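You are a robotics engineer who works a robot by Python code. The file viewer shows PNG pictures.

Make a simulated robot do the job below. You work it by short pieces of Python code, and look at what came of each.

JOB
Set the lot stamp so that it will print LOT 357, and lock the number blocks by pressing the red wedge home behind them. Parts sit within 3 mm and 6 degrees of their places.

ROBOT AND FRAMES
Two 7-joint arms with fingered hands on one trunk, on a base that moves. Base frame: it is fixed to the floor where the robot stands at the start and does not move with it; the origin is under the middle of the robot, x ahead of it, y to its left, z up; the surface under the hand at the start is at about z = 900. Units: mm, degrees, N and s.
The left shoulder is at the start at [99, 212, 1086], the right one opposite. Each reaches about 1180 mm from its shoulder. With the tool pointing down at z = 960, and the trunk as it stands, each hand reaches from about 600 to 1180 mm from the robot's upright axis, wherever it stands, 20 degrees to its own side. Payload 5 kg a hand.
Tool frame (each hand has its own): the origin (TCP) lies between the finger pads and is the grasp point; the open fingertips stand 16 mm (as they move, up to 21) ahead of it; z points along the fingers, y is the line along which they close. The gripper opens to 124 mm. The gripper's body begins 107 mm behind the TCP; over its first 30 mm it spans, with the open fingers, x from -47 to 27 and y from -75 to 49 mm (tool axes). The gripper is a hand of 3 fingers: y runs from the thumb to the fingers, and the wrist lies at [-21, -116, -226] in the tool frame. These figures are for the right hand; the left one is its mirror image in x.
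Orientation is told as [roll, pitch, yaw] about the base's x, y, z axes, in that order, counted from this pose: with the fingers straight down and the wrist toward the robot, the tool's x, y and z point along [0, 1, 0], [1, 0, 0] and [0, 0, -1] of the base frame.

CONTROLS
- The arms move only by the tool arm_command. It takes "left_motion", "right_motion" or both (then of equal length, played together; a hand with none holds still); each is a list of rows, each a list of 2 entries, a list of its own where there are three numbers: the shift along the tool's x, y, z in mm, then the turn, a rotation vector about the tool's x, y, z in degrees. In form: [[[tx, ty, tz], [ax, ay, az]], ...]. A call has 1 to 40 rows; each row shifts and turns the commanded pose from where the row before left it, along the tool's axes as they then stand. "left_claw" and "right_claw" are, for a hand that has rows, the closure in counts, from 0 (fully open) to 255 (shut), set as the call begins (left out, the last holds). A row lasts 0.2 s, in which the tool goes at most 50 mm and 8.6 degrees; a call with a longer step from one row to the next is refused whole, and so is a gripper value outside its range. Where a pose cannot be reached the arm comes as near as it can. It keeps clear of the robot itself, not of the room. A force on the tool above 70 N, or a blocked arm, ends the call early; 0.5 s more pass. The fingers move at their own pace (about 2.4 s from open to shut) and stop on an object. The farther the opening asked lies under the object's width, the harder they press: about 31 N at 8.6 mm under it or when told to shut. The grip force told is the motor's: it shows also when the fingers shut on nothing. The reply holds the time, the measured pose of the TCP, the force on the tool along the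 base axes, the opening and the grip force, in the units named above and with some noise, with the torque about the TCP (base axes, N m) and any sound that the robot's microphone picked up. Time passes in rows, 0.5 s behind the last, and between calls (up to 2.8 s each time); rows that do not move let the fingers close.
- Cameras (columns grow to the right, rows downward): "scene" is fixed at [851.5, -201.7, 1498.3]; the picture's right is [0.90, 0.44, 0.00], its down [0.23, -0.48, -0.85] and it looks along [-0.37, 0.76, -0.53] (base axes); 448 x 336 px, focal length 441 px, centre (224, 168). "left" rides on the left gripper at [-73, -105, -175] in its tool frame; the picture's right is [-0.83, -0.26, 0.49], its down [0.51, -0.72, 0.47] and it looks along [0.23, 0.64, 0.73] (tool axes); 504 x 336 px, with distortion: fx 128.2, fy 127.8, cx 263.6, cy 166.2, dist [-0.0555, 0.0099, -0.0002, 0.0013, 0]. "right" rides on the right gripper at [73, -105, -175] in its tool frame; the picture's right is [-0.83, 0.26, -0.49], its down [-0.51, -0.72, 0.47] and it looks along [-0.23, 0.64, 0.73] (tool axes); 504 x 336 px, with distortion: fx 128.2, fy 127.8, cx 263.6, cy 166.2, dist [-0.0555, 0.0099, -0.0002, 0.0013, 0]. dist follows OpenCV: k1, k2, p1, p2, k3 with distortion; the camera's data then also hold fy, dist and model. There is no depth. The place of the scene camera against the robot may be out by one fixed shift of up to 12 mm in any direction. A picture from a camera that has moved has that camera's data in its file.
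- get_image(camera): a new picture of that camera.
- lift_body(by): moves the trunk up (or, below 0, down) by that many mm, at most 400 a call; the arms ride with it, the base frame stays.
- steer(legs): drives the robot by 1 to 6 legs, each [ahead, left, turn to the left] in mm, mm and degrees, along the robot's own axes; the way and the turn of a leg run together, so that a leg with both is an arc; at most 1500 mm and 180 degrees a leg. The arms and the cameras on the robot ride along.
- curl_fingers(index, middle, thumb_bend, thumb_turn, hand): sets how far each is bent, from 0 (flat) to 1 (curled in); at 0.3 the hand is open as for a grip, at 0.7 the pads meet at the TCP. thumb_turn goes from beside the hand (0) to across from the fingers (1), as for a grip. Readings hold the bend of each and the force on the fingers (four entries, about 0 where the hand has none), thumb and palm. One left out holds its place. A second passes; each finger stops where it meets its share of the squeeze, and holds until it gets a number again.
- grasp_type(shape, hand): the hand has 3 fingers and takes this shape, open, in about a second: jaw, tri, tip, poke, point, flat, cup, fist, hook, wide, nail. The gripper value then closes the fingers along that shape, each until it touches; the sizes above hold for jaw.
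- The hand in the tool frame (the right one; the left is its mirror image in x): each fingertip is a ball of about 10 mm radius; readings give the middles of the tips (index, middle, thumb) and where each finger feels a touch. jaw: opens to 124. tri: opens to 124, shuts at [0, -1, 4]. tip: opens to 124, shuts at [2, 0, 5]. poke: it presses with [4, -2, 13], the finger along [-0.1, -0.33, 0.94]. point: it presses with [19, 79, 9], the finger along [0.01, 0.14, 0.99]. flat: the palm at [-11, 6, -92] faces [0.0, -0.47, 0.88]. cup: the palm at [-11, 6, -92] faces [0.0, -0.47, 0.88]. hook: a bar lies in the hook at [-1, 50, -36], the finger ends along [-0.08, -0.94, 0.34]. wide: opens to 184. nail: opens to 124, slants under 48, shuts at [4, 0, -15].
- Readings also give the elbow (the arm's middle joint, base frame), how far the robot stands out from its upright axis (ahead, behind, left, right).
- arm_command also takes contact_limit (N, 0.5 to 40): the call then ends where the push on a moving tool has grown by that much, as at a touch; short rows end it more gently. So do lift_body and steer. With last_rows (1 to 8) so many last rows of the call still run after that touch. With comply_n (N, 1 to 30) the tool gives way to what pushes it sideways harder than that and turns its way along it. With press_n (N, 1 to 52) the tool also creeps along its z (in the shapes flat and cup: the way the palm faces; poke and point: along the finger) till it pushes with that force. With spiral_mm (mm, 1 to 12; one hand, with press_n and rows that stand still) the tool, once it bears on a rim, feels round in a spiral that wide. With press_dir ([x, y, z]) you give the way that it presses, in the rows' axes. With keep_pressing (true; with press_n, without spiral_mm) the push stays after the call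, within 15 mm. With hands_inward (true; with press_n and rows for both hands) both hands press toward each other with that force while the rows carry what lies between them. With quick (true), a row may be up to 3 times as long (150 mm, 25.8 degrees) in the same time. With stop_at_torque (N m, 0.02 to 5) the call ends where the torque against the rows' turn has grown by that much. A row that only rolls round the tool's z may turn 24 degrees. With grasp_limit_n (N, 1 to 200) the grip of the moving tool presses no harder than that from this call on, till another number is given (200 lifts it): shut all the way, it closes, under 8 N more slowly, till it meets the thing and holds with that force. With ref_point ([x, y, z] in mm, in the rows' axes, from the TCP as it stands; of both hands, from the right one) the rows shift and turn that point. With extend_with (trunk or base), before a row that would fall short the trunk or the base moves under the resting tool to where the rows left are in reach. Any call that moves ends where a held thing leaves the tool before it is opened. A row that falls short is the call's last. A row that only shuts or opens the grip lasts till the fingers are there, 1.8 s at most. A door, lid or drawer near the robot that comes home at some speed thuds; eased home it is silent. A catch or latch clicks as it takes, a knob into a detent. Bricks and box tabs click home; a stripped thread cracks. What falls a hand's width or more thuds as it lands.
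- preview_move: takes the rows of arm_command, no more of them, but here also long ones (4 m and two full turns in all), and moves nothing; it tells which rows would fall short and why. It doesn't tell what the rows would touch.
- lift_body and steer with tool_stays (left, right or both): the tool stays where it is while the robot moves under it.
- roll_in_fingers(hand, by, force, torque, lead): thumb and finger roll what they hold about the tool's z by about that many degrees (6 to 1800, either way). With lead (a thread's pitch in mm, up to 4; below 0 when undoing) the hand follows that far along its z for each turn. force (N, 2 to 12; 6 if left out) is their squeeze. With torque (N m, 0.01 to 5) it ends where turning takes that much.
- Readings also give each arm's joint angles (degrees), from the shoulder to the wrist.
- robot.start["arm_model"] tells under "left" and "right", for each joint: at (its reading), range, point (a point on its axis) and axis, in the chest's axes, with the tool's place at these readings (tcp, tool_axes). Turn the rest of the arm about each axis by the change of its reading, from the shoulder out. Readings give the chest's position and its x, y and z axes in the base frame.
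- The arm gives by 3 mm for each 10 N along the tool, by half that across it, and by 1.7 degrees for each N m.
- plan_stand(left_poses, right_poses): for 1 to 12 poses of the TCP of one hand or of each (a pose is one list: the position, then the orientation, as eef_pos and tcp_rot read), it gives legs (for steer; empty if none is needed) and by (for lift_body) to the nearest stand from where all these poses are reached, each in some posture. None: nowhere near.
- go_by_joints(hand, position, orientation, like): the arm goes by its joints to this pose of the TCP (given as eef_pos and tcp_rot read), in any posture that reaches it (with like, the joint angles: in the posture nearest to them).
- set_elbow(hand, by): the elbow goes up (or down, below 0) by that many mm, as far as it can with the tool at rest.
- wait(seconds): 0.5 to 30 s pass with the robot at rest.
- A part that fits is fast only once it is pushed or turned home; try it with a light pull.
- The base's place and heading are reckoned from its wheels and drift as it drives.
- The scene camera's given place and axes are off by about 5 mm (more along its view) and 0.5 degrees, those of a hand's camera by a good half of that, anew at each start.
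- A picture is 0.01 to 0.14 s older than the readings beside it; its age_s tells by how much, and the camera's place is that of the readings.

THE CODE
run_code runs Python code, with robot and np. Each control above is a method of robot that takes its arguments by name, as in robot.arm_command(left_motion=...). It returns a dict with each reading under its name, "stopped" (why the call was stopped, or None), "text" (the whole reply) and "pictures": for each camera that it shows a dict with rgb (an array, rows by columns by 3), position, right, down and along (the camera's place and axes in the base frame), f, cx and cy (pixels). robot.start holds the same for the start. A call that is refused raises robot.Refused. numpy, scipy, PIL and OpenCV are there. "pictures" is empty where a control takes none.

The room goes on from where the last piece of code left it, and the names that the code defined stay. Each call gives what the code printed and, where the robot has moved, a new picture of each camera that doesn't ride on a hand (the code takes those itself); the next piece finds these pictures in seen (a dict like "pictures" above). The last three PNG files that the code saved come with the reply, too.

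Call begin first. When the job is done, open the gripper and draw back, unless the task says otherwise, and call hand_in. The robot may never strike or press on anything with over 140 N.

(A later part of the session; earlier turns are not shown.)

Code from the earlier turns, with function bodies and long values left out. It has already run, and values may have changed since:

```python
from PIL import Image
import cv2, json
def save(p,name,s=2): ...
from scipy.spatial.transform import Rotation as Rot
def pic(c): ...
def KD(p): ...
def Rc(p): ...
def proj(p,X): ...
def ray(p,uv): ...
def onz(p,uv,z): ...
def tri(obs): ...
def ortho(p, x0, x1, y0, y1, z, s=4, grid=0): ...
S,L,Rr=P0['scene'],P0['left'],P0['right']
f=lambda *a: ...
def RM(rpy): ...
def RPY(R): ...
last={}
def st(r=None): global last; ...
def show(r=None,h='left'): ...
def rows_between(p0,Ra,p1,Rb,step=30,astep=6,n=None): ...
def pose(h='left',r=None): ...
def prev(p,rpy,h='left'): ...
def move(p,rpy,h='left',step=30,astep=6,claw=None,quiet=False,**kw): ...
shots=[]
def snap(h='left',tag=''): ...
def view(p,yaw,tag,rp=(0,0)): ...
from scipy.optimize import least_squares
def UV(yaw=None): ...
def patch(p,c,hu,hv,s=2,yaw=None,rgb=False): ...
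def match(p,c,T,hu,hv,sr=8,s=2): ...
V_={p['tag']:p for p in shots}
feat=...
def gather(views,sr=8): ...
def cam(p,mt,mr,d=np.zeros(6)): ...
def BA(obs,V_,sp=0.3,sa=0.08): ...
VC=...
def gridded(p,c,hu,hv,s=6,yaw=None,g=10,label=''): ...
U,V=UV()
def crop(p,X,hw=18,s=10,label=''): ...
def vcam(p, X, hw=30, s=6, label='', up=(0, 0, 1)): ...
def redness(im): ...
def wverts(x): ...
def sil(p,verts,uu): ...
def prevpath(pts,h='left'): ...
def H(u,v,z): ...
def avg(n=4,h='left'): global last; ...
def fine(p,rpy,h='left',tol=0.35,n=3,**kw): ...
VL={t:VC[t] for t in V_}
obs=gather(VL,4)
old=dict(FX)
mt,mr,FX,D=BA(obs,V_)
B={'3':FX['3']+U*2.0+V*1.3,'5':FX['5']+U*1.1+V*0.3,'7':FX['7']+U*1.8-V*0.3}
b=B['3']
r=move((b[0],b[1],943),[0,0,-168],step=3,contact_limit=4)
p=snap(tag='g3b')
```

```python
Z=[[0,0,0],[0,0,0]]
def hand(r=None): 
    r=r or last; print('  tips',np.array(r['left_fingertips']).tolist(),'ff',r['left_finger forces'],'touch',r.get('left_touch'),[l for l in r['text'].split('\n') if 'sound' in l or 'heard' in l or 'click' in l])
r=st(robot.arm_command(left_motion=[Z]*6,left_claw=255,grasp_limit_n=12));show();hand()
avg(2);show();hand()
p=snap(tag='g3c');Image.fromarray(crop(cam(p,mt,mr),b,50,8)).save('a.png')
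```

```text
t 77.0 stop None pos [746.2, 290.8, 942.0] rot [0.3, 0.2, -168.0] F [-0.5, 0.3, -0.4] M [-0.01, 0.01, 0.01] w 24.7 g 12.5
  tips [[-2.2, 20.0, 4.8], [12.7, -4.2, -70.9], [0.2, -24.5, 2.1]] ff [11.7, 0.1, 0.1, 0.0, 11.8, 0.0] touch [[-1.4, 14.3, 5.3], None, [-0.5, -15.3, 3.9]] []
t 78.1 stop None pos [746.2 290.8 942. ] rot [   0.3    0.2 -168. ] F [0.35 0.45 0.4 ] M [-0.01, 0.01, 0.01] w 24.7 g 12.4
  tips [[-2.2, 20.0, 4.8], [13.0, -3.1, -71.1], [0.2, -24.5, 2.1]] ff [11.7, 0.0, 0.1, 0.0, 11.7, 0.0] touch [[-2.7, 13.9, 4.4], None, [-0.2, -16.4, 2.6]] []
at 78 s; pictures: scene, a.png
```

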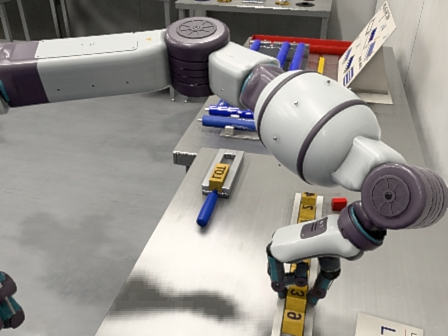

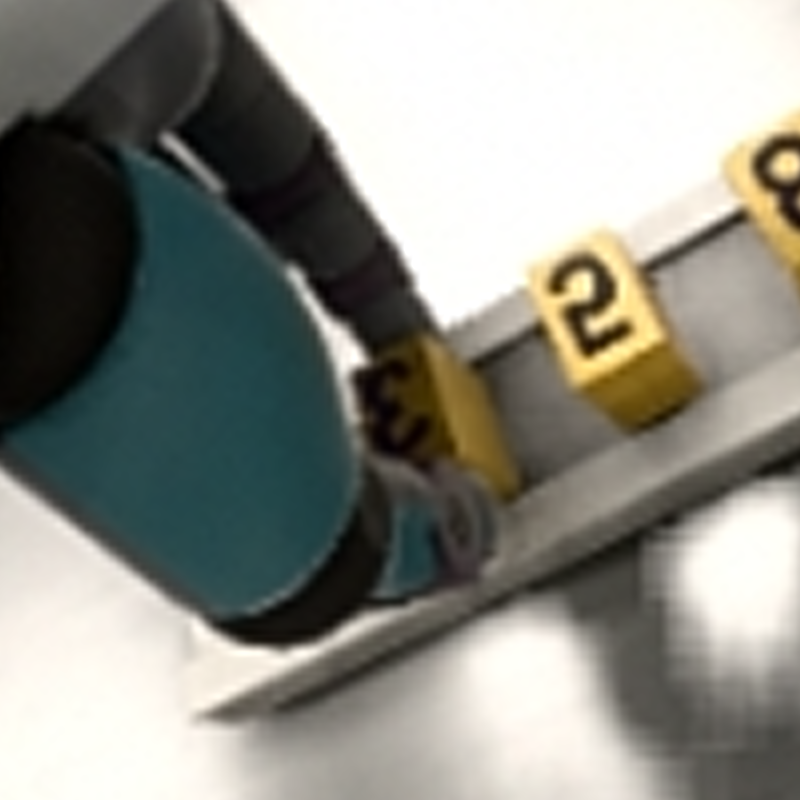

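```python
p0,_=pose();G3=p0.copy()
r=move(p0+[0,0,16],[0,0,-168],step=3);hand()
r=move(p0+[0,0,70],[0,0,-168],step=9);hand()
p=snap(tag='g3d');Image.fromarray(crop(cam(p,mt,mr),pose()[0],50,8)).save('a.png')
```

```text
t 79.6 stop None pos [745.0, 290.5, 958.8] rot [-0.4, 0.2, -168.0] F [0.6, -0.4, -1.3] M [0.02, 0.03, 0.0] w 24.1 g 11.8
  tips [[-2.2, 20.0, 4.8], [13.0, -3.1, -71.1], [-0.7, -25.4, 4.3]] ff [11.0, 0.0, 0.0, 0.1, 11.0, 0.0] touch [[-1.8, 14.2, 4.9], None, [-1.4, -16.3, 3.0]] []
t 81.2 stop None pos [745.3, 292.4, 1012.8] rot [-0.1, -0.3, -168.1] F [0.0, 0.6, -1.3] M [0.0, -0.02, 0.03] w 24.2 g 12.2
  tips [[-2.2, 20.0, 4.8], [13.0, -3.1, -71.1], [-1.1, -23.9, 4.0]] ff [11.1, 0.0, 0.1, 0.0, 11.2, 0.1] touch [[-1.3, 13.6, 5.2], None, [-1.1, -16.1, 3.3]] []
at 81 s; pictures: scene, a.png
```

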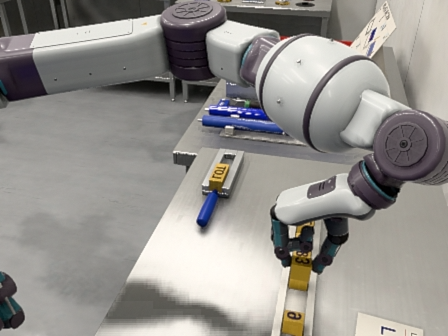

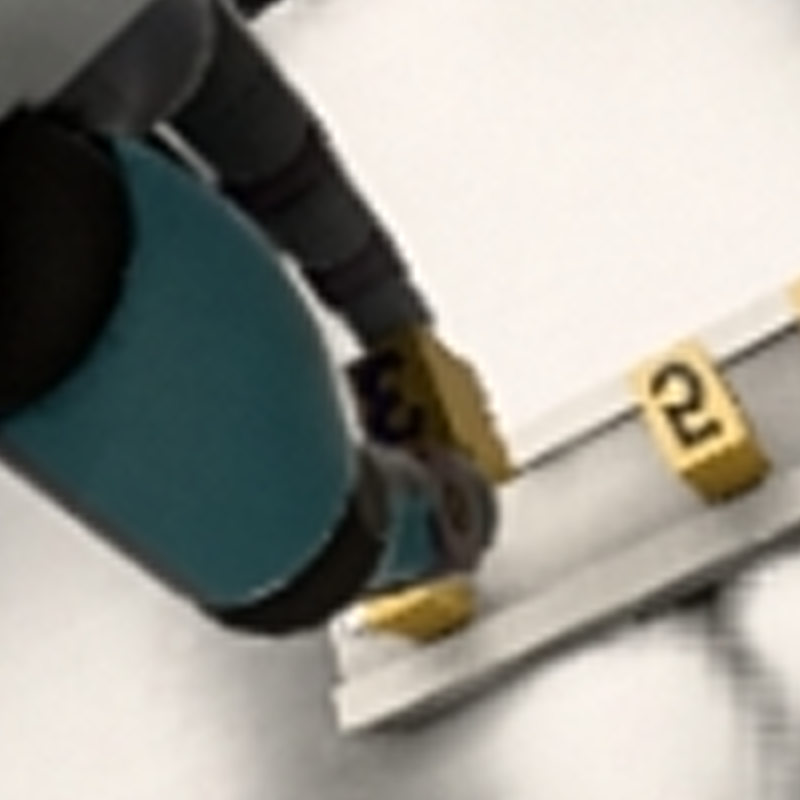

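```python
r=move((700,380,1012),[0,0,-78],step=20,astep=5);hand()
r=move(H(0,62,1005),[0,0,12],step=20,astep=5);hand()
r=move(H(0,62,972),[0,0,12],step=6);avg(2);show();hand()
def uvz(p=None):
    p=pose()[0] if p is None else p
    d=p-H(0,0,0); return np.round([d@U,d@V,p[2]],2)
print(uvz())
p=snap(tag='p3');pc=cam(p,mt,mr);Image.fromarray(crop(pc,pose()[0],50,8)).save('a.png')
sc=pic('scene');Image.fromarray(crop(sc,H(0,60,940),40,10)).save('b.png')
```

```text
t 85.6 stop None pos [701.3, 379.7, 1010.6] rot [-0.1, 0.0, -78.0] F [0.5, 0.4, -1.6] M [-0.01, 0.05, 0.01] w 24.2 g 11.9
  tips [[-1.8, 20.9, 4.9], [13.0, -3.1, -71.1], [0.1, -24.1, 2.6]] ff [11.7, 0.0, 0.1, 0.0, 11.7, 0.0] touch [[-1.6, 13.7, 5.2], None, [0.0, -15.9, 2.3]] []
t 89.9 stop None pos [463.7, 613.9, 1003.2] rot [-0.1, -0.3, 12.1] F [0.3, 1.2, -1.2] M [-0.02, -0.03, -0.05] w 24.2 g 12.0
  tips [[-1.8, 20.9, 4.9], [13.0, -3.1, -71.1], [0.1, -24.1, 2.6]] ff [11.6, 0.0, 0.0, 0.0, 11.7, 0.0] touch [[-1.8, 13.7, 4.6], None, [0.1, -16.3, 3.1]] []
t 91.7 stop None pos [466.4, 614.7, 974.0] rot [-0.1, 0.3, 11.9] F [-0.4, 0.3, -1.2] M [-0.01, 0.05, 0.04] w 24.2 g 11.8
t 92.7 stop None pos [466.3 614.8 973.6] rot [-0.1  0.3 11.9] F [ 0.15 -0.5  -1.3 ] M [0.01, 0.0, -0.01] w 24.2 g 12.2
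  tips [[-1.8, 20.9, 4.9], [13.0, -3.1, -71.1], [0.1, -24.1, 2.6]] ff [11.5, 0.1, 0.0, 0.0, 11.6, 0.0] touch [[-2.1, 14.4, 5.3], None, [-0.6, -15.6, 3.0]] []
[  1.22  62.01 973.6 ]
at 93 s; pictures: scene, a.png, b.png
```

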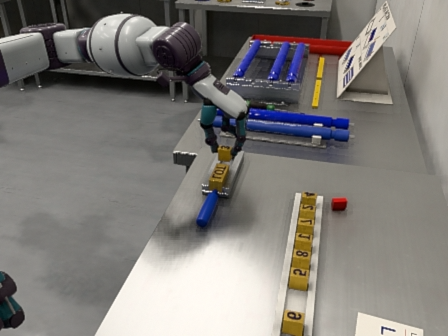

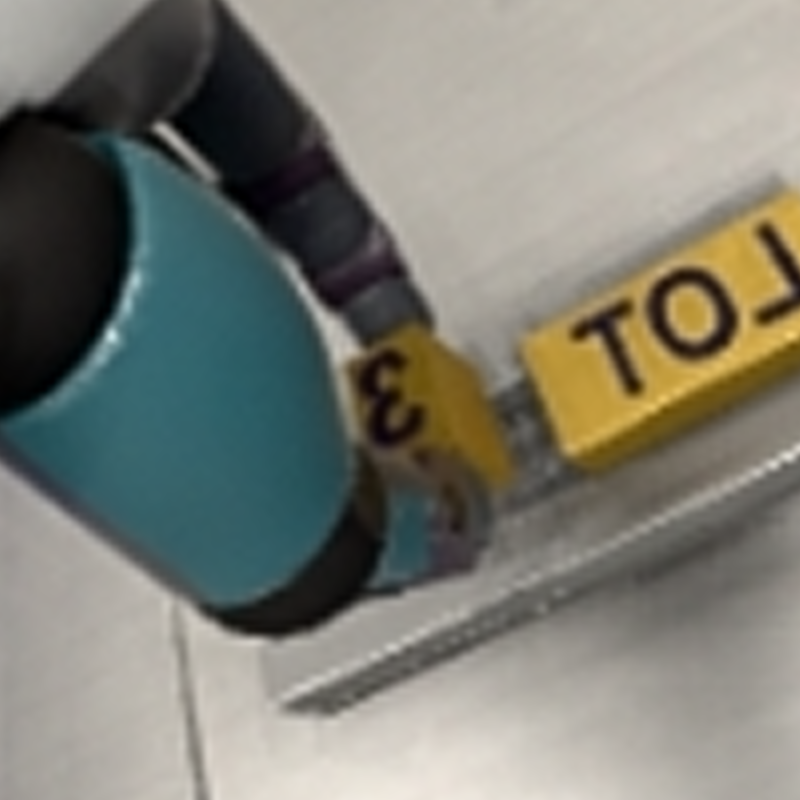

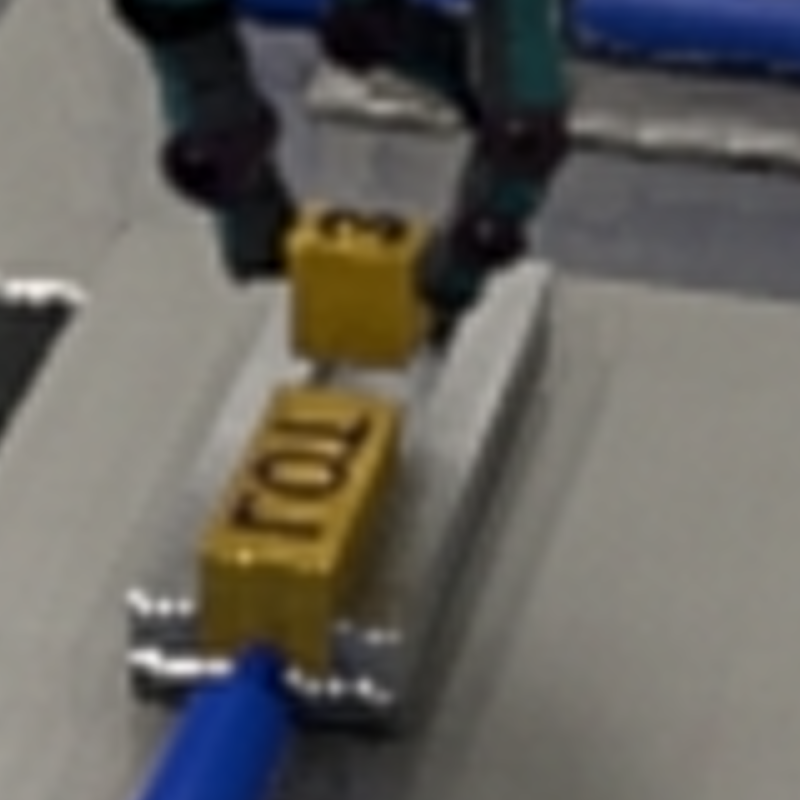

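```python
def box(c,R,du=15,dv=10,h=36):
    return np.array([np.array(c)+R@np.array([a*du,b_*dv,-k*h]) for k in (0,1) for a,b_ in [(1,1),(1,-1),(-1,-1),(-1,1)]])
ED=[(0,1),(1,2),(2,3),(3,0),(4,5),(5,6),(6,7),(7,4),(0,4),(1,5),(2,6),(3,7)]
RT=np.array([U,V,[0,0,1]]).T
def overlay(p,X,boxes,hw=25,s=16,label=''):
    im=crop(p,X,hw,s,label);u=proj(p,X)[0]
    for bx in boxes:
        q=(proj(p,bx)-u+hw)*s
        for i,j in ED: cv2.line(im,tuple(q[i].round().astype(int).tolist()),tuple(q[j].round().astype(int).tolist()),(0,255,255),1,cv2.LINE_AA)
    return im
LOTB=box(H(0,4.7,945.7),RT,15,36,17.7); CH=box(H(0,79,928),RT,15.5,38,0.1)
# calibrate the scene camera on glyphs
def refine(p,keys,sr=20,sp=6,sa=0.5):
    q=p
    for it in range(3):
        ob=[]
        for k in keys:
            t,uv,z=feat[k];c=FX[k];T=patch(VC[t],c,12,8)
            T=cv2.GaussianBlur(T,(0,0),1.5)
            X,scr=match(q,c,T,12,8,sr if it==0 else 4)
            if X is not None and scr>0.7: ob.append((k,proj(q,X)[0]))
        def mk(x):
            w=dict(p);w['position']=p['position']+x[:3];C=Rot.from_rotvec(np.radians(x[3:])).as_matrix()@Rc(p).T;w['right'],w['down'],w['along']=C.T;return w
        s_=least_squares(lambda x:np.concatenate([((proj(mk(x),[FX[k] for k,u in ob])-np.array([u for k,u in ob]))/0.25).ravel(),x[:3]/sp,x[3:]/sa]),np.zeros(6),loss='soft_l1')
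        q=mk(s_.x)
    print([k for k,u in ob],np.round(s_.x,2),np.round(s_.fun[:-6]*0.25,2))
    return q
SC=refine(S,list('42718536TOL'),sr=12)
def scn():
    q=dict(SC);q['rgb']=np.mean([pic('scene')['rgb'] for i in range(3)],0).round().astype(np.uint8);return q
sc=scn()
tp,Rt=pose()
c0=tp+Rt@np.array([-1,-1,-3.7])
Image.fromarray(np.hstack([overlay(pc,tp,[box(c0,RT),LOTB,CH]),overlay(sc,H(0,60,950),[box(c0,RT),LOTB,CH])])).save('a.png')
print(uvz(c0))
```

```text
['4', '2', '7', '1', '8', '5', '3', '6', 'T', 'O', 'L'] [-3.08  1.45 -4.69 -0.16 -0.35 -0.6 ] [-0.02  0.04  0.04 -0.1  -0.05  0.01  0.02 -0.01 -0.07 -0.1   0.01  0.
  0.    0.09 -0.01 -0.01  0.13  0.02 -0.    0.04 -0.02  0.01]
[2.4000e-01 6.1020e+01 9.7731e+02]
at 93 s; pictures: a.png
```

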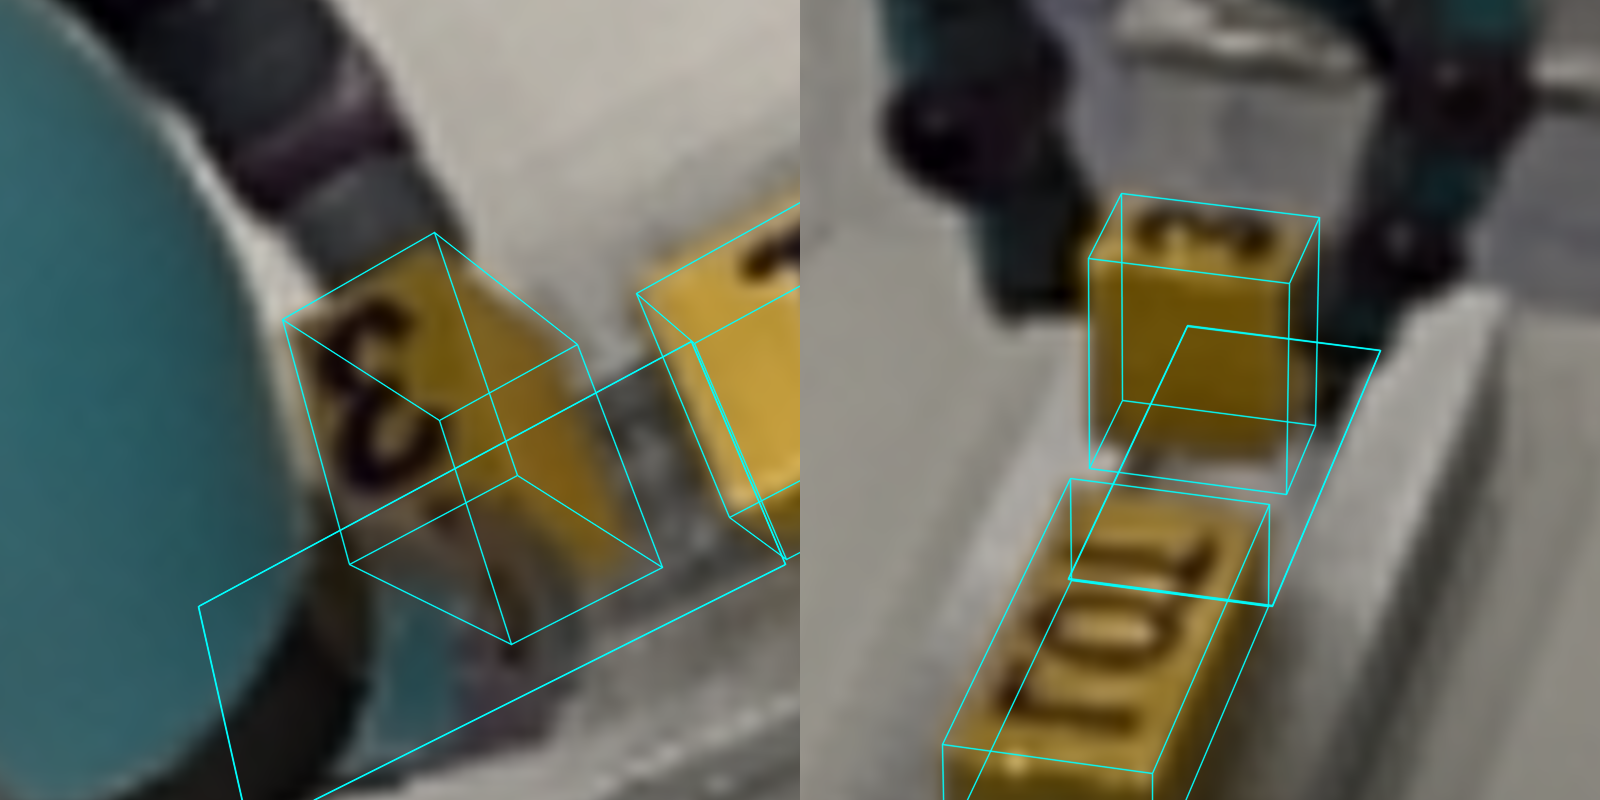

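```python
T_={p['tag']:p for p in shots}
ims=[]
for t in ['g3b','g3c','g3d','p3']:
    q=cam(T_[t],mt,mr);Rq=RM(T_[t]['rpy']);tq=T_[t]['tcp']
    if t=='g3b': loc=Rq.T@(B['3']-tq);print(loc)
    Rb=Rq@np.array([[0,1,0],[1,0,0],[0,0,-1.]])
    ims.append(overlay(q,tq+Rq@[0,0,10],[box(tq+Rq@loc,Rb,h=34)],hw=17,s=18,label=t))
Image.fromarray(np.vstack([np.hstack(ims[:2]),np.hstack(ims[2:])])).save('a.png')
ims=[overlay(VC[t],B[k]-[0,0,15],[box(B[k],RT,h=36)],hw=20,s=14,label=t) for t,k in [('g3','5'),('g3','7'),('c6','5'),('r7','5')]]
Image.fromarray(np.vstack([np.hstack(ims[:2]),np.hstack(ims[2:])])).save('b.png')
```

```text
[-0.93245383  0.47041842 -3.20164554]
at 93 s; pictures: a.png, b.png
```

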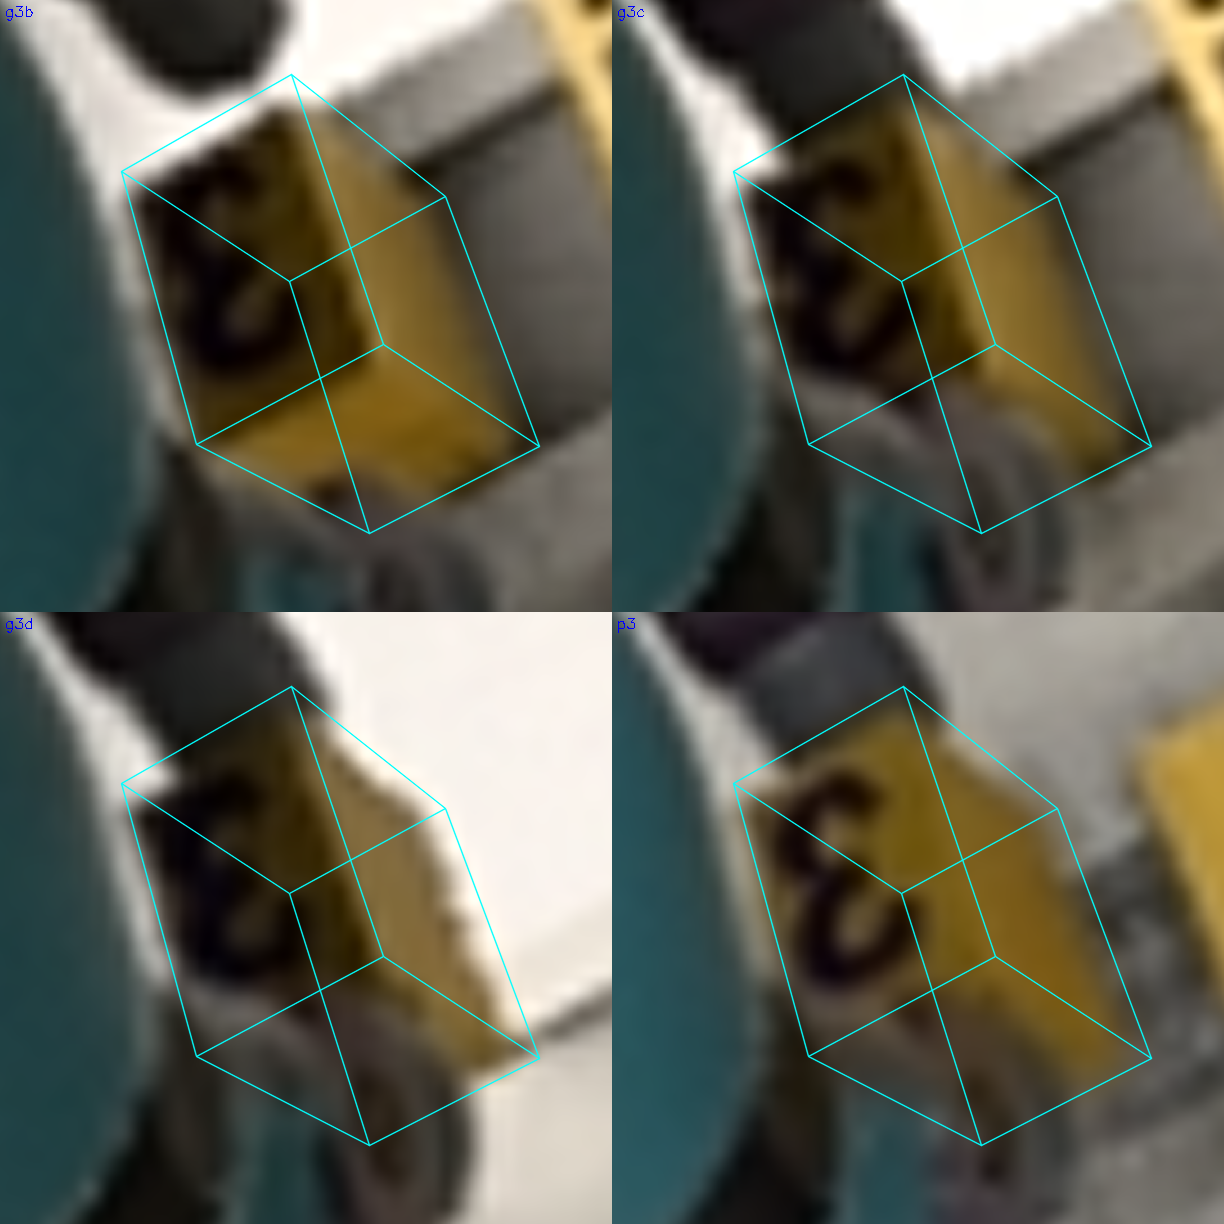

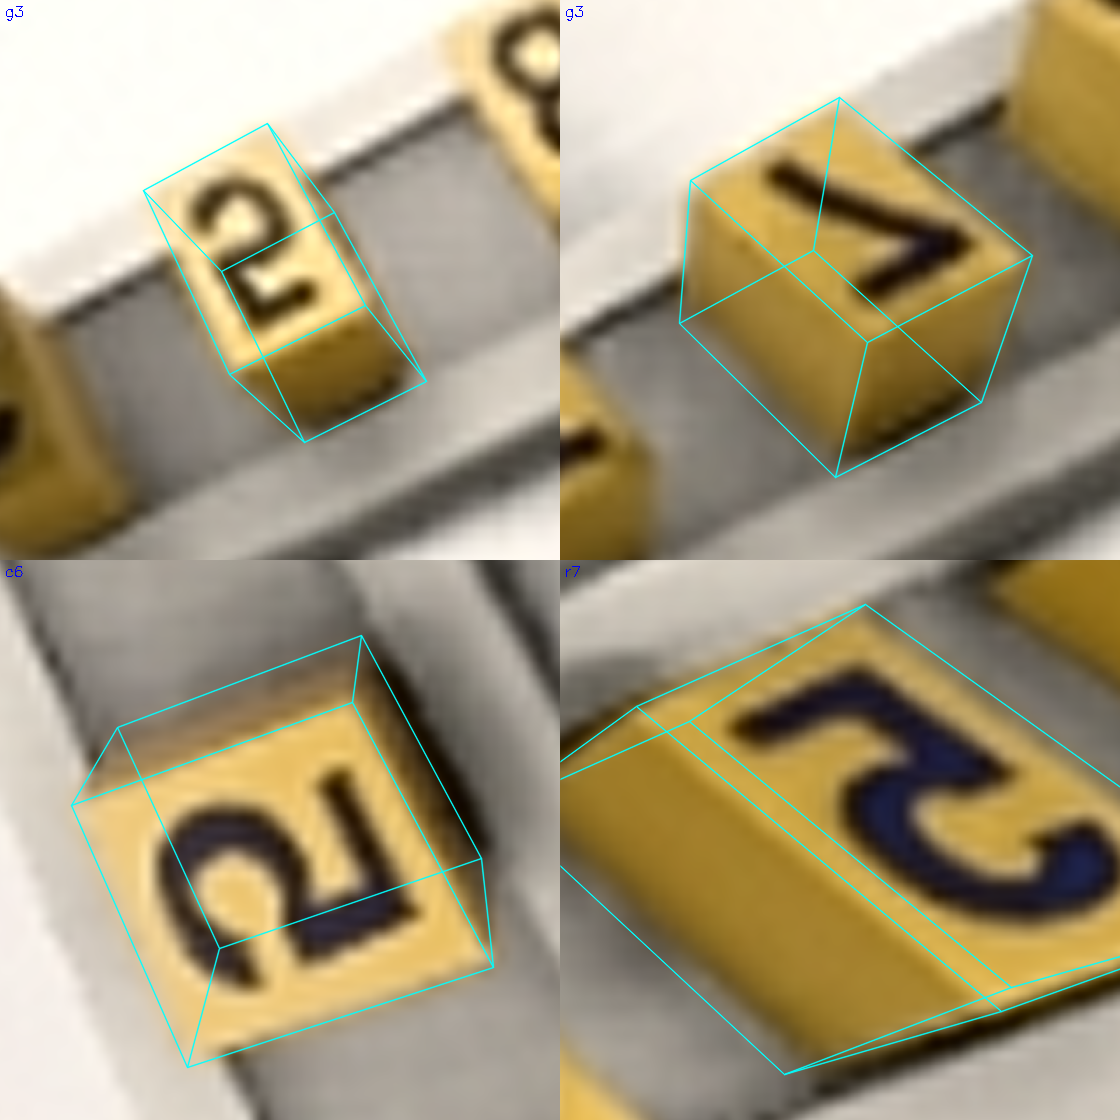

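```python
def rel(du=0,dv=0,dz=0,step=2,rv=(0,0,0),claw=None,tail=0,**kw):
    p0,Ra=pose();p1=p0+U*du+V*dv+np.array([0,0,dz])
    Rb=Rot.from_rotvec(np.radians(RT@np.array(rv,float))).as_matrix()@Ra
    rows=rows_between(p0,Ra,p1,Rb,step,2)+[Z]*tail
    a=dict(left_motion=rows)
    if claw is not None:a['left_claw']=claw
    r=st(robot.arm_command(**a,**kw))
    F=np.array(r['left_wrist_force'])
    print('uvz',uvz().tolist(),'rot',r['left_tcp_rot'],'Fuvz',np.round(RT.T@F,1).tolist(),'M',r['left_moment'],'w',r['left_width'],'g',r['left_grasp_force'],'stop',(r['stopped'] or '')[:70])
    return r
r=rel(dz=-8,step=2,contact_limit=3)
r=rel(dz=-12,step=1,contact_limit=3);hand()
p=snap(tag='p3b');pc=cam(p,mt,mr);sc=scn();tp,Rt=pose();c0=tp+Rt@np.array([-1,-1,-3.7])
Image.fromarray(np.hstack([overlay(pc,tp,[box(c0,RT),LOTB,CH]),overlay(sc,H(0,60,950),[box(c0,RT),LOTB,CH])])).save('a.png')
```

```text
uvz [1.02, 61.54, 964.2] rot [-0.1, 0.4, 12.0] Fuvz [0.5, -0.2, -2.4] M [-0.04, 0.02, -0.01] w 24.2 g 12.1 stop 
uvz [1.51, 62.87, 953.7] rot [-0.1, 0.4, 12.0] Fuvz [0.7, 0.6, -0.7] M [0.0, -0.01, 0.01] w 24.2 g 12.0 stop 
  tips [[-1.8, 20.9, 4.9], [13.0, -3.1, -71.1], [0.1, -24.1, 2.6]] ff [11.8, 0.0, 0.0, 0.0, 11.6, 0.0] touch [[-1.6, 14.3, 5.1], None, [0.2, -16.4, 2.2]] []
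at 97 s; pictures: scene, a.png
```

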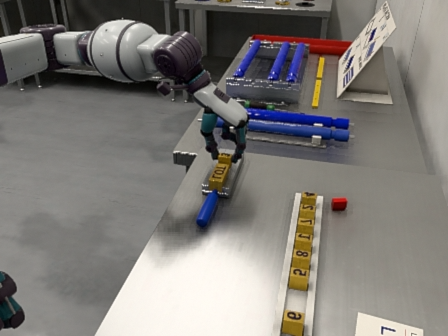

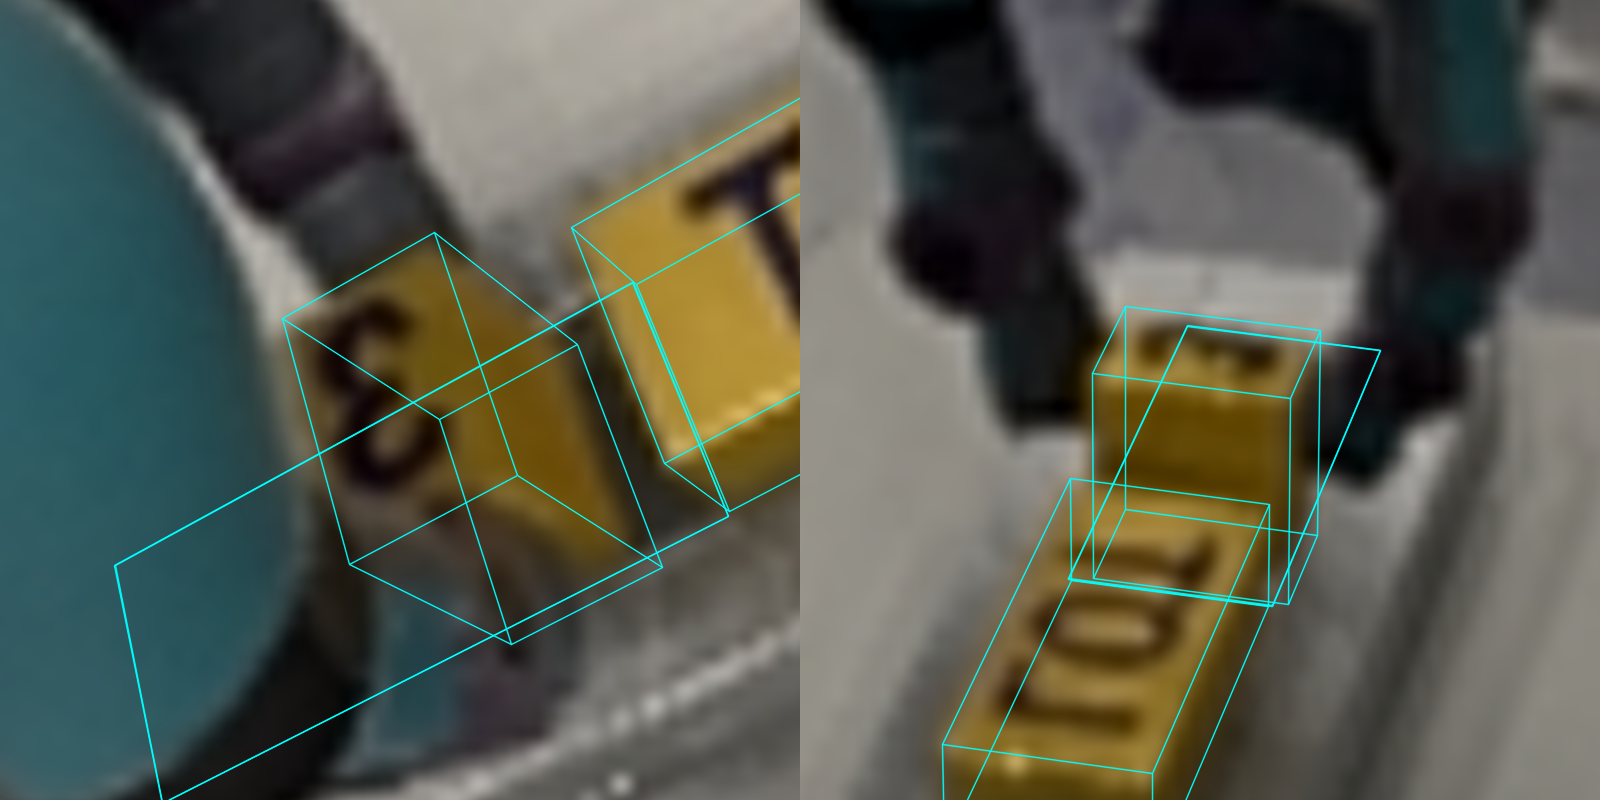

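```python
r=rel(dz=-7,step=1,contact_limit=3);hand()
r=rel(dv=-8,step=1,contact_limit=3);hand()
r=rel(dv=-5,step=0.5,contact_limit=2);hand()
avg(2);print(uvz(),last['left_wrist_force'])
def look(tag):
    global pc,sc
    p=snap(tag=tag);pc=cam(p,mt,mr);sc=scn();tp,Rt=pose()
    Image.fromarray(np.hstack([overlay(pc,tp,[LOTB,CH],hw=33,s=12),overlay(sc,H(0,60,950),[LOTB,CH],hw=33,s=12)])).save('a.png')
look('p3c')
```

```text
uvz [0.96, 61.76, 946.1] rot [-0.1, 0.3, 11.9] Fuvz [0.2, -0.0, -2.0] M [0.05, 0.0, 0.02] w 24.2 g 11.8 stop 
  tips [[-1.8, 20.9, 4.9], [13.0, -3.1, -71.1], [0.1, -24.1, 2.6]] ff [12.2, 0.0, 0.1, 0.0, 11.5, 0.1] touch [[-2.3, 14.7, 4.9], None, [-0.5, -15.8, 3.4]] []
uvz [0.66, 53.13, 946.1] rot [0.0, 0.3, 11.9] Fuvz [0.9, 0.4, -2.4] M [0.0, -0.04, 0.04] w 23.8 g 11.9 stop 
  tips [[-1.8, 20.9, 4.9], [13.0, -3.1, -71.1], [1.5, -24.6, 3.1]] ff [12.4, 0.0, 0.0, 0.0, 10.8, 0.0] touch [[-2.2, 14.0, 4.4], None, [1.1, -16.4, 3.0]] []
uvz [0.99, 49.38, 946.3] rot [-0.1, 0.3, 12.0] Fuvz [0.1, 2.4, -1.0] M [-0.01, -0.01, 0.04] w 23.4 g 11.9 stop stopped in row 11 (left hand): the force on the tool changed by as muc
  tips [[-1.8, 20.9, 4.9], [13.0, -3.1, -71.1], [0.4, -23.9, 4.4]] ff [11.1, 0.1, 0.1, 0.1, 11.5, 0.1] touch [[-1.8, 13.9, 4.8], None, [-0.4, -16.3, 4.1]] []
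[  1.09  49.36 946.3 ] [-1.6  1.9 -1.1]
at 104 s; pictures: scene, a.png
```

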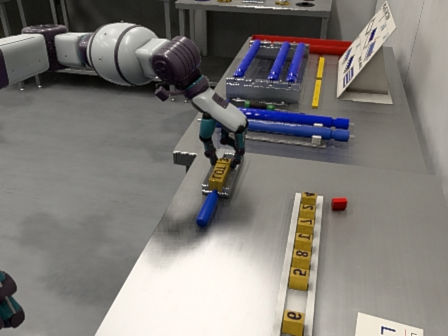

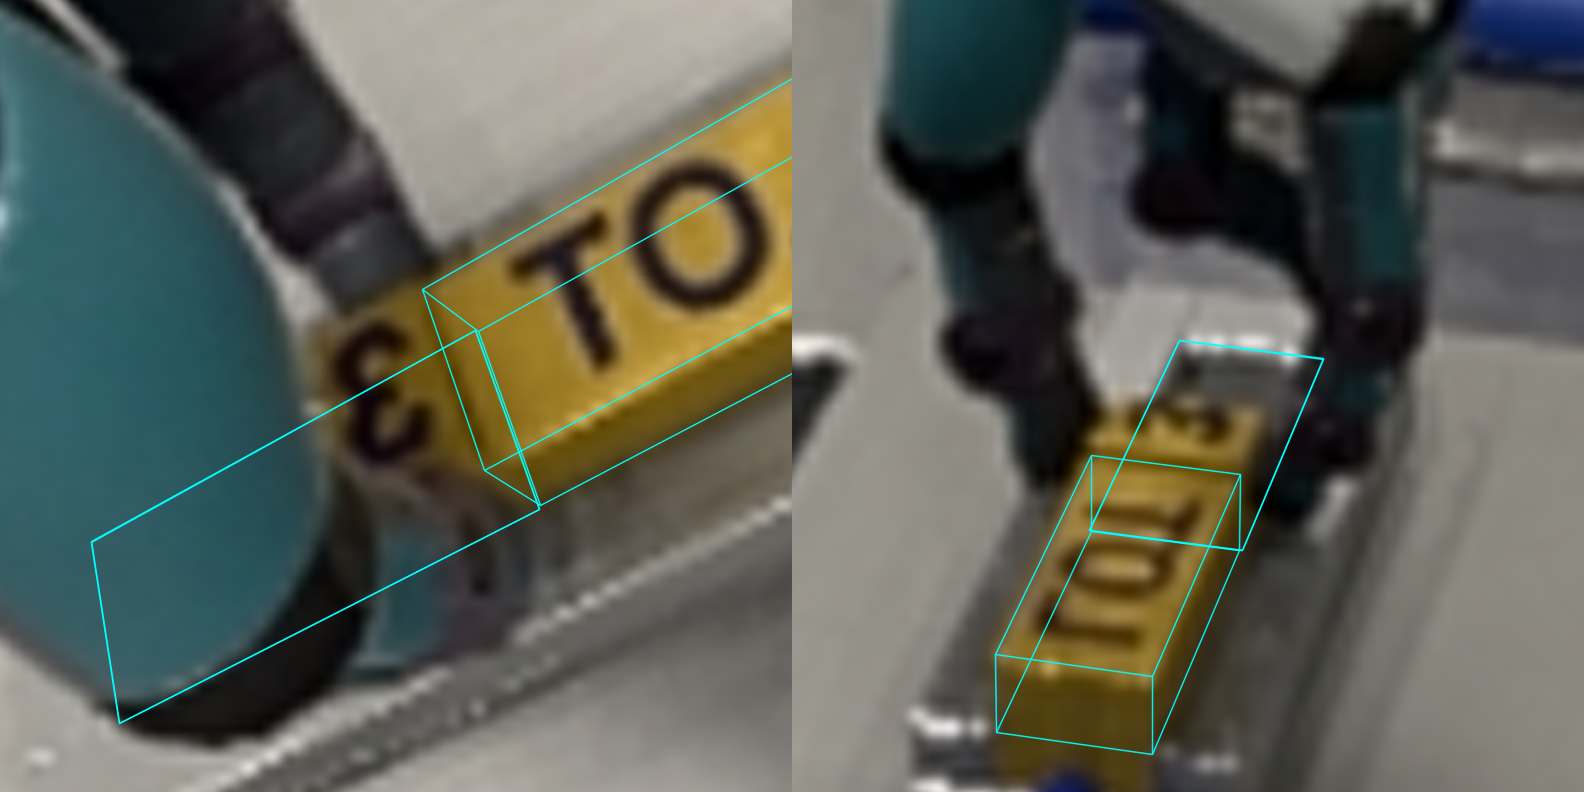

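```python
r=rel(dv=0.8,dz=-1.2,step=0.5,contact_limit=3);hand()
r=st(robot.arm_command(left_motion=[Z]*4,left_claw=165));show();hand()
r=rel(dz=40,step=6);hand()
look('p3d')
Image.fromarray(gridded(pc,H(0,60,945.7),30,60,8)).save('b.png')
```

```text
uvz [0.93, 51.03, 944.6] rot [-0.1, 0.3, 11.9] Fuvz [0.4, -1.1, -0.7] M [-0.01, 0.0, 0.0] w 23.4 g 12.3 stop 
  tips [[-1.8, 20.9, 4.9], [13.0, -3.1, -71.1], [0.4, -23.9, 4.4]] ff [11.6, 0.0, 0.0, 0.0, 11.2, 0.1] touch [[-2.0, 13.7, 6.2], None, [-0.9, -15.8, 3.5]] []
t 106.8 stop None pos [468.1, 604.1, 944.6] rot [-0.1, 0.3, 11.9] F [-0.1, -0.6, -0.7] M [-0.02, 0.01, -0.02] w 43.2 g 0.0
  tips [[0.1, 32.3, 5.4], [13.1, -5.0, -57.0], [-0.2, -33.5, 3.2]] ff [0.0, 0.1, 0.1, 0.0, 0.1, 0.1] touch None []
uvz [-0.55, 49.81, 984.5] rot [-0.1, 0.3, 11.9] Fuvz [0.0, 0.0, 0.5] M [-0.01, -0.01, 0.01] w 43.2 g 0.3 stop 
  tips [[0.1, 32.3, 5.4], [13.1, -5.0, -57.0], [-0.2, -33.5, 3.2]] ff [0.0, 0.0, 0.0, 0.1, 0.0, 0.0] touch None []
at 109 s; pictures: scene, a.png, b.png
```

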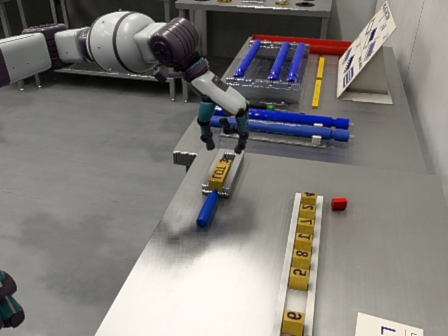

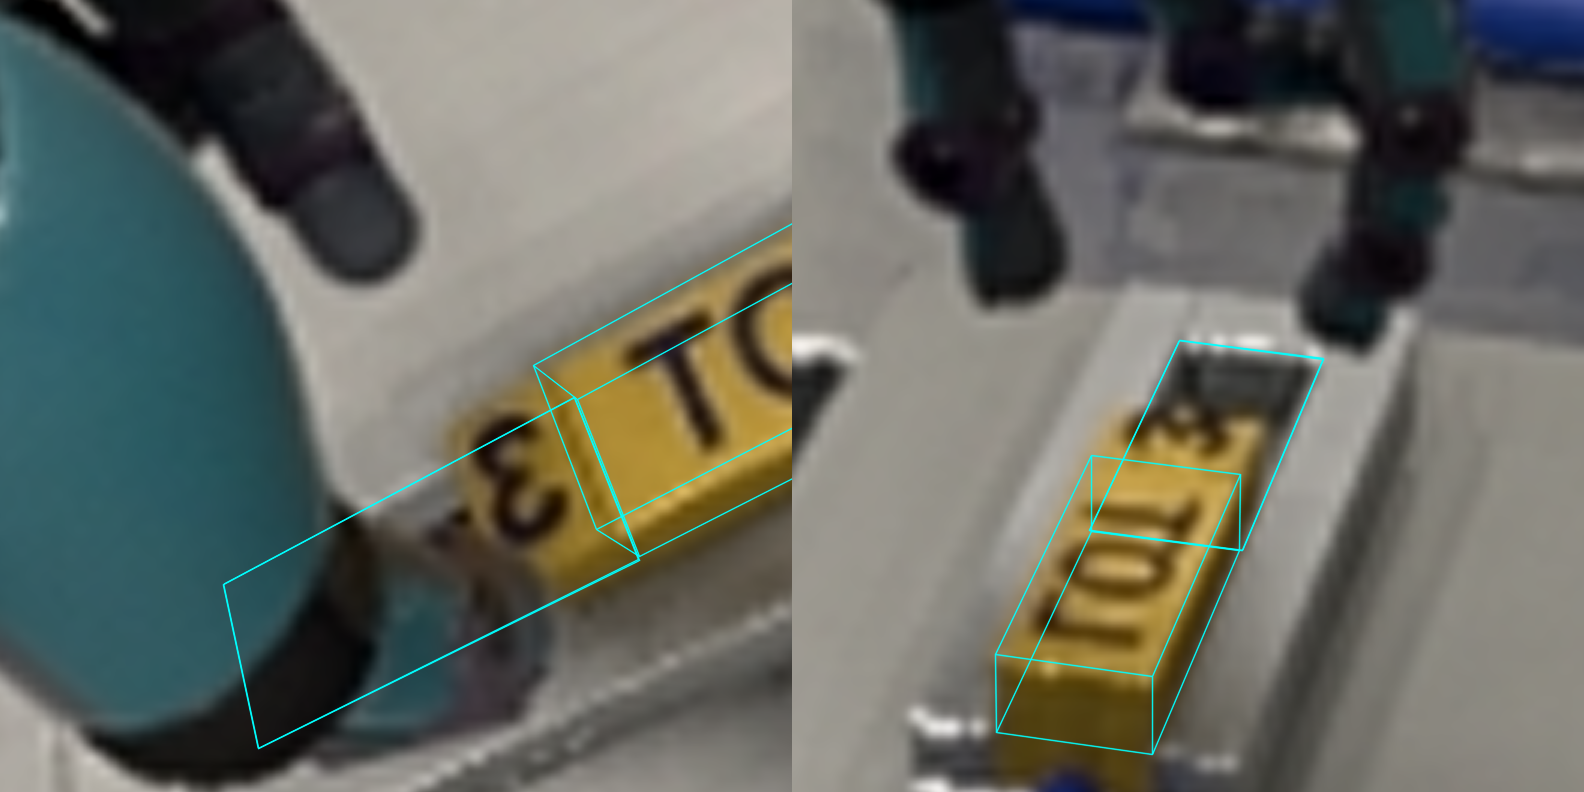

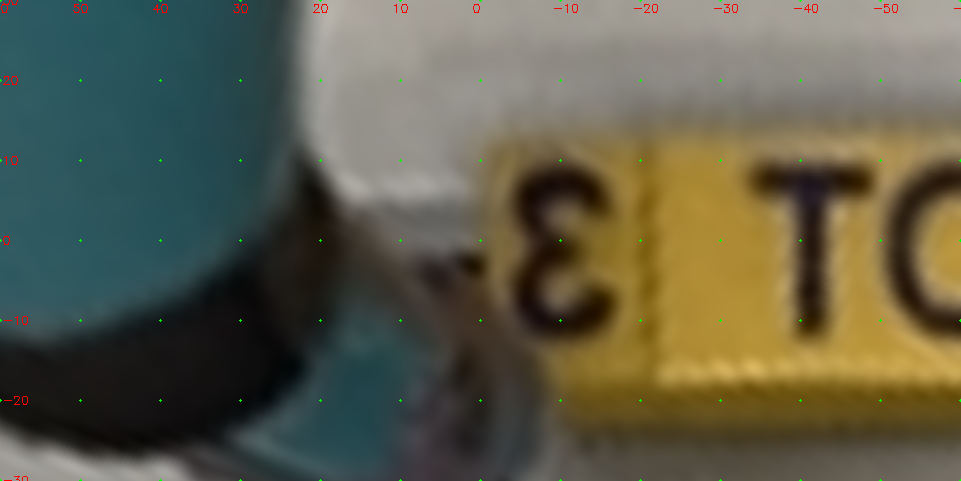

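```python
def goto(p,rpy=(0,0,12),step=25,claw=None,astep=5):
    avg(2)
    move(p,rpy,step=step,claw=claw,astep=astep,quiet=True); avg(2)
    print('goto err',np.round(RT.T@(pose()[0]-p),2),last['left_tcp_rot'],last['stopped'],'elbow',last['left_elbow'])
def corr(p,rpy=(0,0,12),dz=0,**kw):
    e=RT.T@(np.array(p)-pose()[0]); rv=RT.T@np.degrees(Rot.from_matrix(RM(rpy)@pose()[1].T).as_rotvec())
    return rel(du=e[0],dv=e[1],dz=e[2],rv=rv,**kw)
goto(H(0,50,1005))
b=B['5']
goto(np.array([b[0],b[1],1000]),claw=160)
goto(np.array([b[0],b[1],966]),step=8)
corr([b[0],b[1],943],step=3,contact_limit=4);avg(2);print(np.round(RT.T@(pose()[0]-b),2))
p=snap(tag='g5b');q=cam(p,mt,mr);Image.fromarray(overlay(q,b,[box(b,RT)],hw=40,s=10)).save('a.png')
```

```text
goto err [2.16 1.28 0.45] [ 0.1  -0.15 11.9 ] None elbow [-80.7, 660.5, 1131.4]
goto err [1.52 0.94 1.15] [ 0.1  -0.15 11.9 ] None elbow [294.3, 638.2, 1251.4]
goto err [ 1.56 -0.76  0.95] [-0.15  0.   12.45] None elbow [298.6, 633.8, 1239.0]
uvz [205.94, -266.74, 940.3] rot [-0.1, 0.3, 11.9] Fuvz [-0.6, 0.5, 0.3] M [0.02, -0.01, 0.0] w 44.6 g 0.0 stop 
[-1.17 -0.38 -5.55]
at 126 s; pictures: scene, a.png
```

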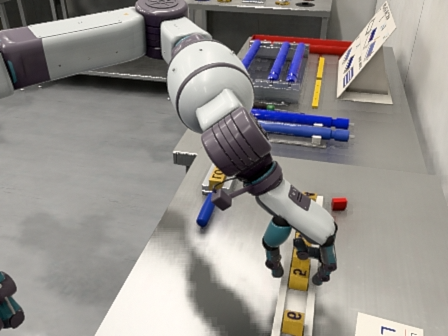

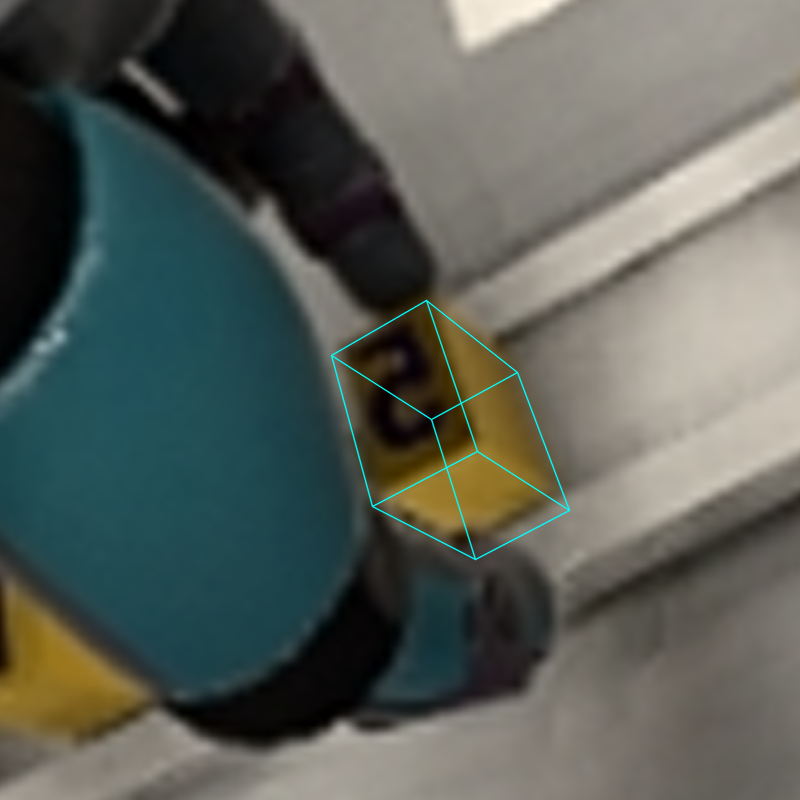

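```python
rel(du=1.5,dv=0.8,dz=2.8,step=1);avg(2);print(np.round(RT.T@(pose()[0]-b),2))
```

```text
uvz [207.3, -265.18, 943.9] rot [-0.1, 0.2, 11.8] Fuvz [0.3, 1.3, 0.3] M [-0.01, 0.0, 0.06] w 44.6 g 0.1 stop 
[ 0.21  1.27 -2.15]
at 128 s; pictures: scene
```

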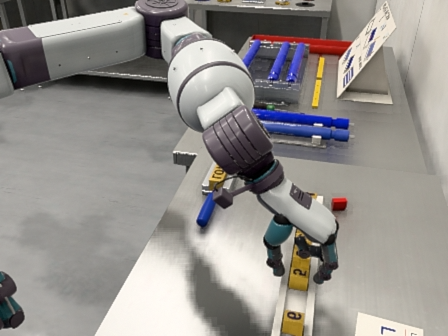

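```python
r=st(robot.arm_command(left_motion=[Z]*6,left_claw=255,grasp_limit_n=12));show();hand()
avg(2);LOC=pose()[1].T@(b-pose()[0]);print(LOC)
assert 20<last['left_width']<32
rel(dz=16,step=3);rel(dz=48,step=8);hand()
p=snap(tag='g5d');q=cam(p,mt,mr);tp,Rt=pose()
Image.fromarray(overlay(q,tp,[box(tp+Rt@np.array([LOC[0],-1,LOC[2]]),RT)],hw=33,s=12)).save('a.png')
```

```text
t 129.9 stop None pos [734.7, 337.4, 942.9] rot [-0.1, 0.2, 11.9] F [0.1, 0.0, 0.3] M [0.01, -0.03, 0.02] w 24.9 g 11.5
  tips [[-1.6, 21.5, 5.5], [12.7, -4.2, -67.7], [-0.2, -23.0, 2.6]] ff [10.7, 0.0, 0.1, 0.0, 10.8, 0.1] touch [[-2.2, 15.1, 5.0], None, [-0.7, -15.1, 3.0]] []
[-1.20900365  0.92493604 -2.89976011]
uvz [206.12, -264.93, 959.9] rot [-0.1, 0.3, 11.9] Fuvz [0.6, 0.2, -1.3] M [0.02, 0.02, 0.03] w 25.8 g 12.4 stop 
uvz [206.13, -264.42, 1007.7] rot [-0.1, 0.3, 11.9] Fuvz [-1.0, -0.1, -1.7] M [-0.04, -0.03, -0.01] w 25.8 g 12.2 stop 
  tips [[-2.3, 22.0, 5.4], [11.2, -3.4, -70.9], [-0.2, -23.0, 2.6]] ff [11.3, 0.0, 0.1, 0.0, 11.3, 0.1] touch [[-2.2, 15.3, 4.7], None, [0.1, -15.6, 2.9]] []
at 134 s; pictures: scene, a.png
```

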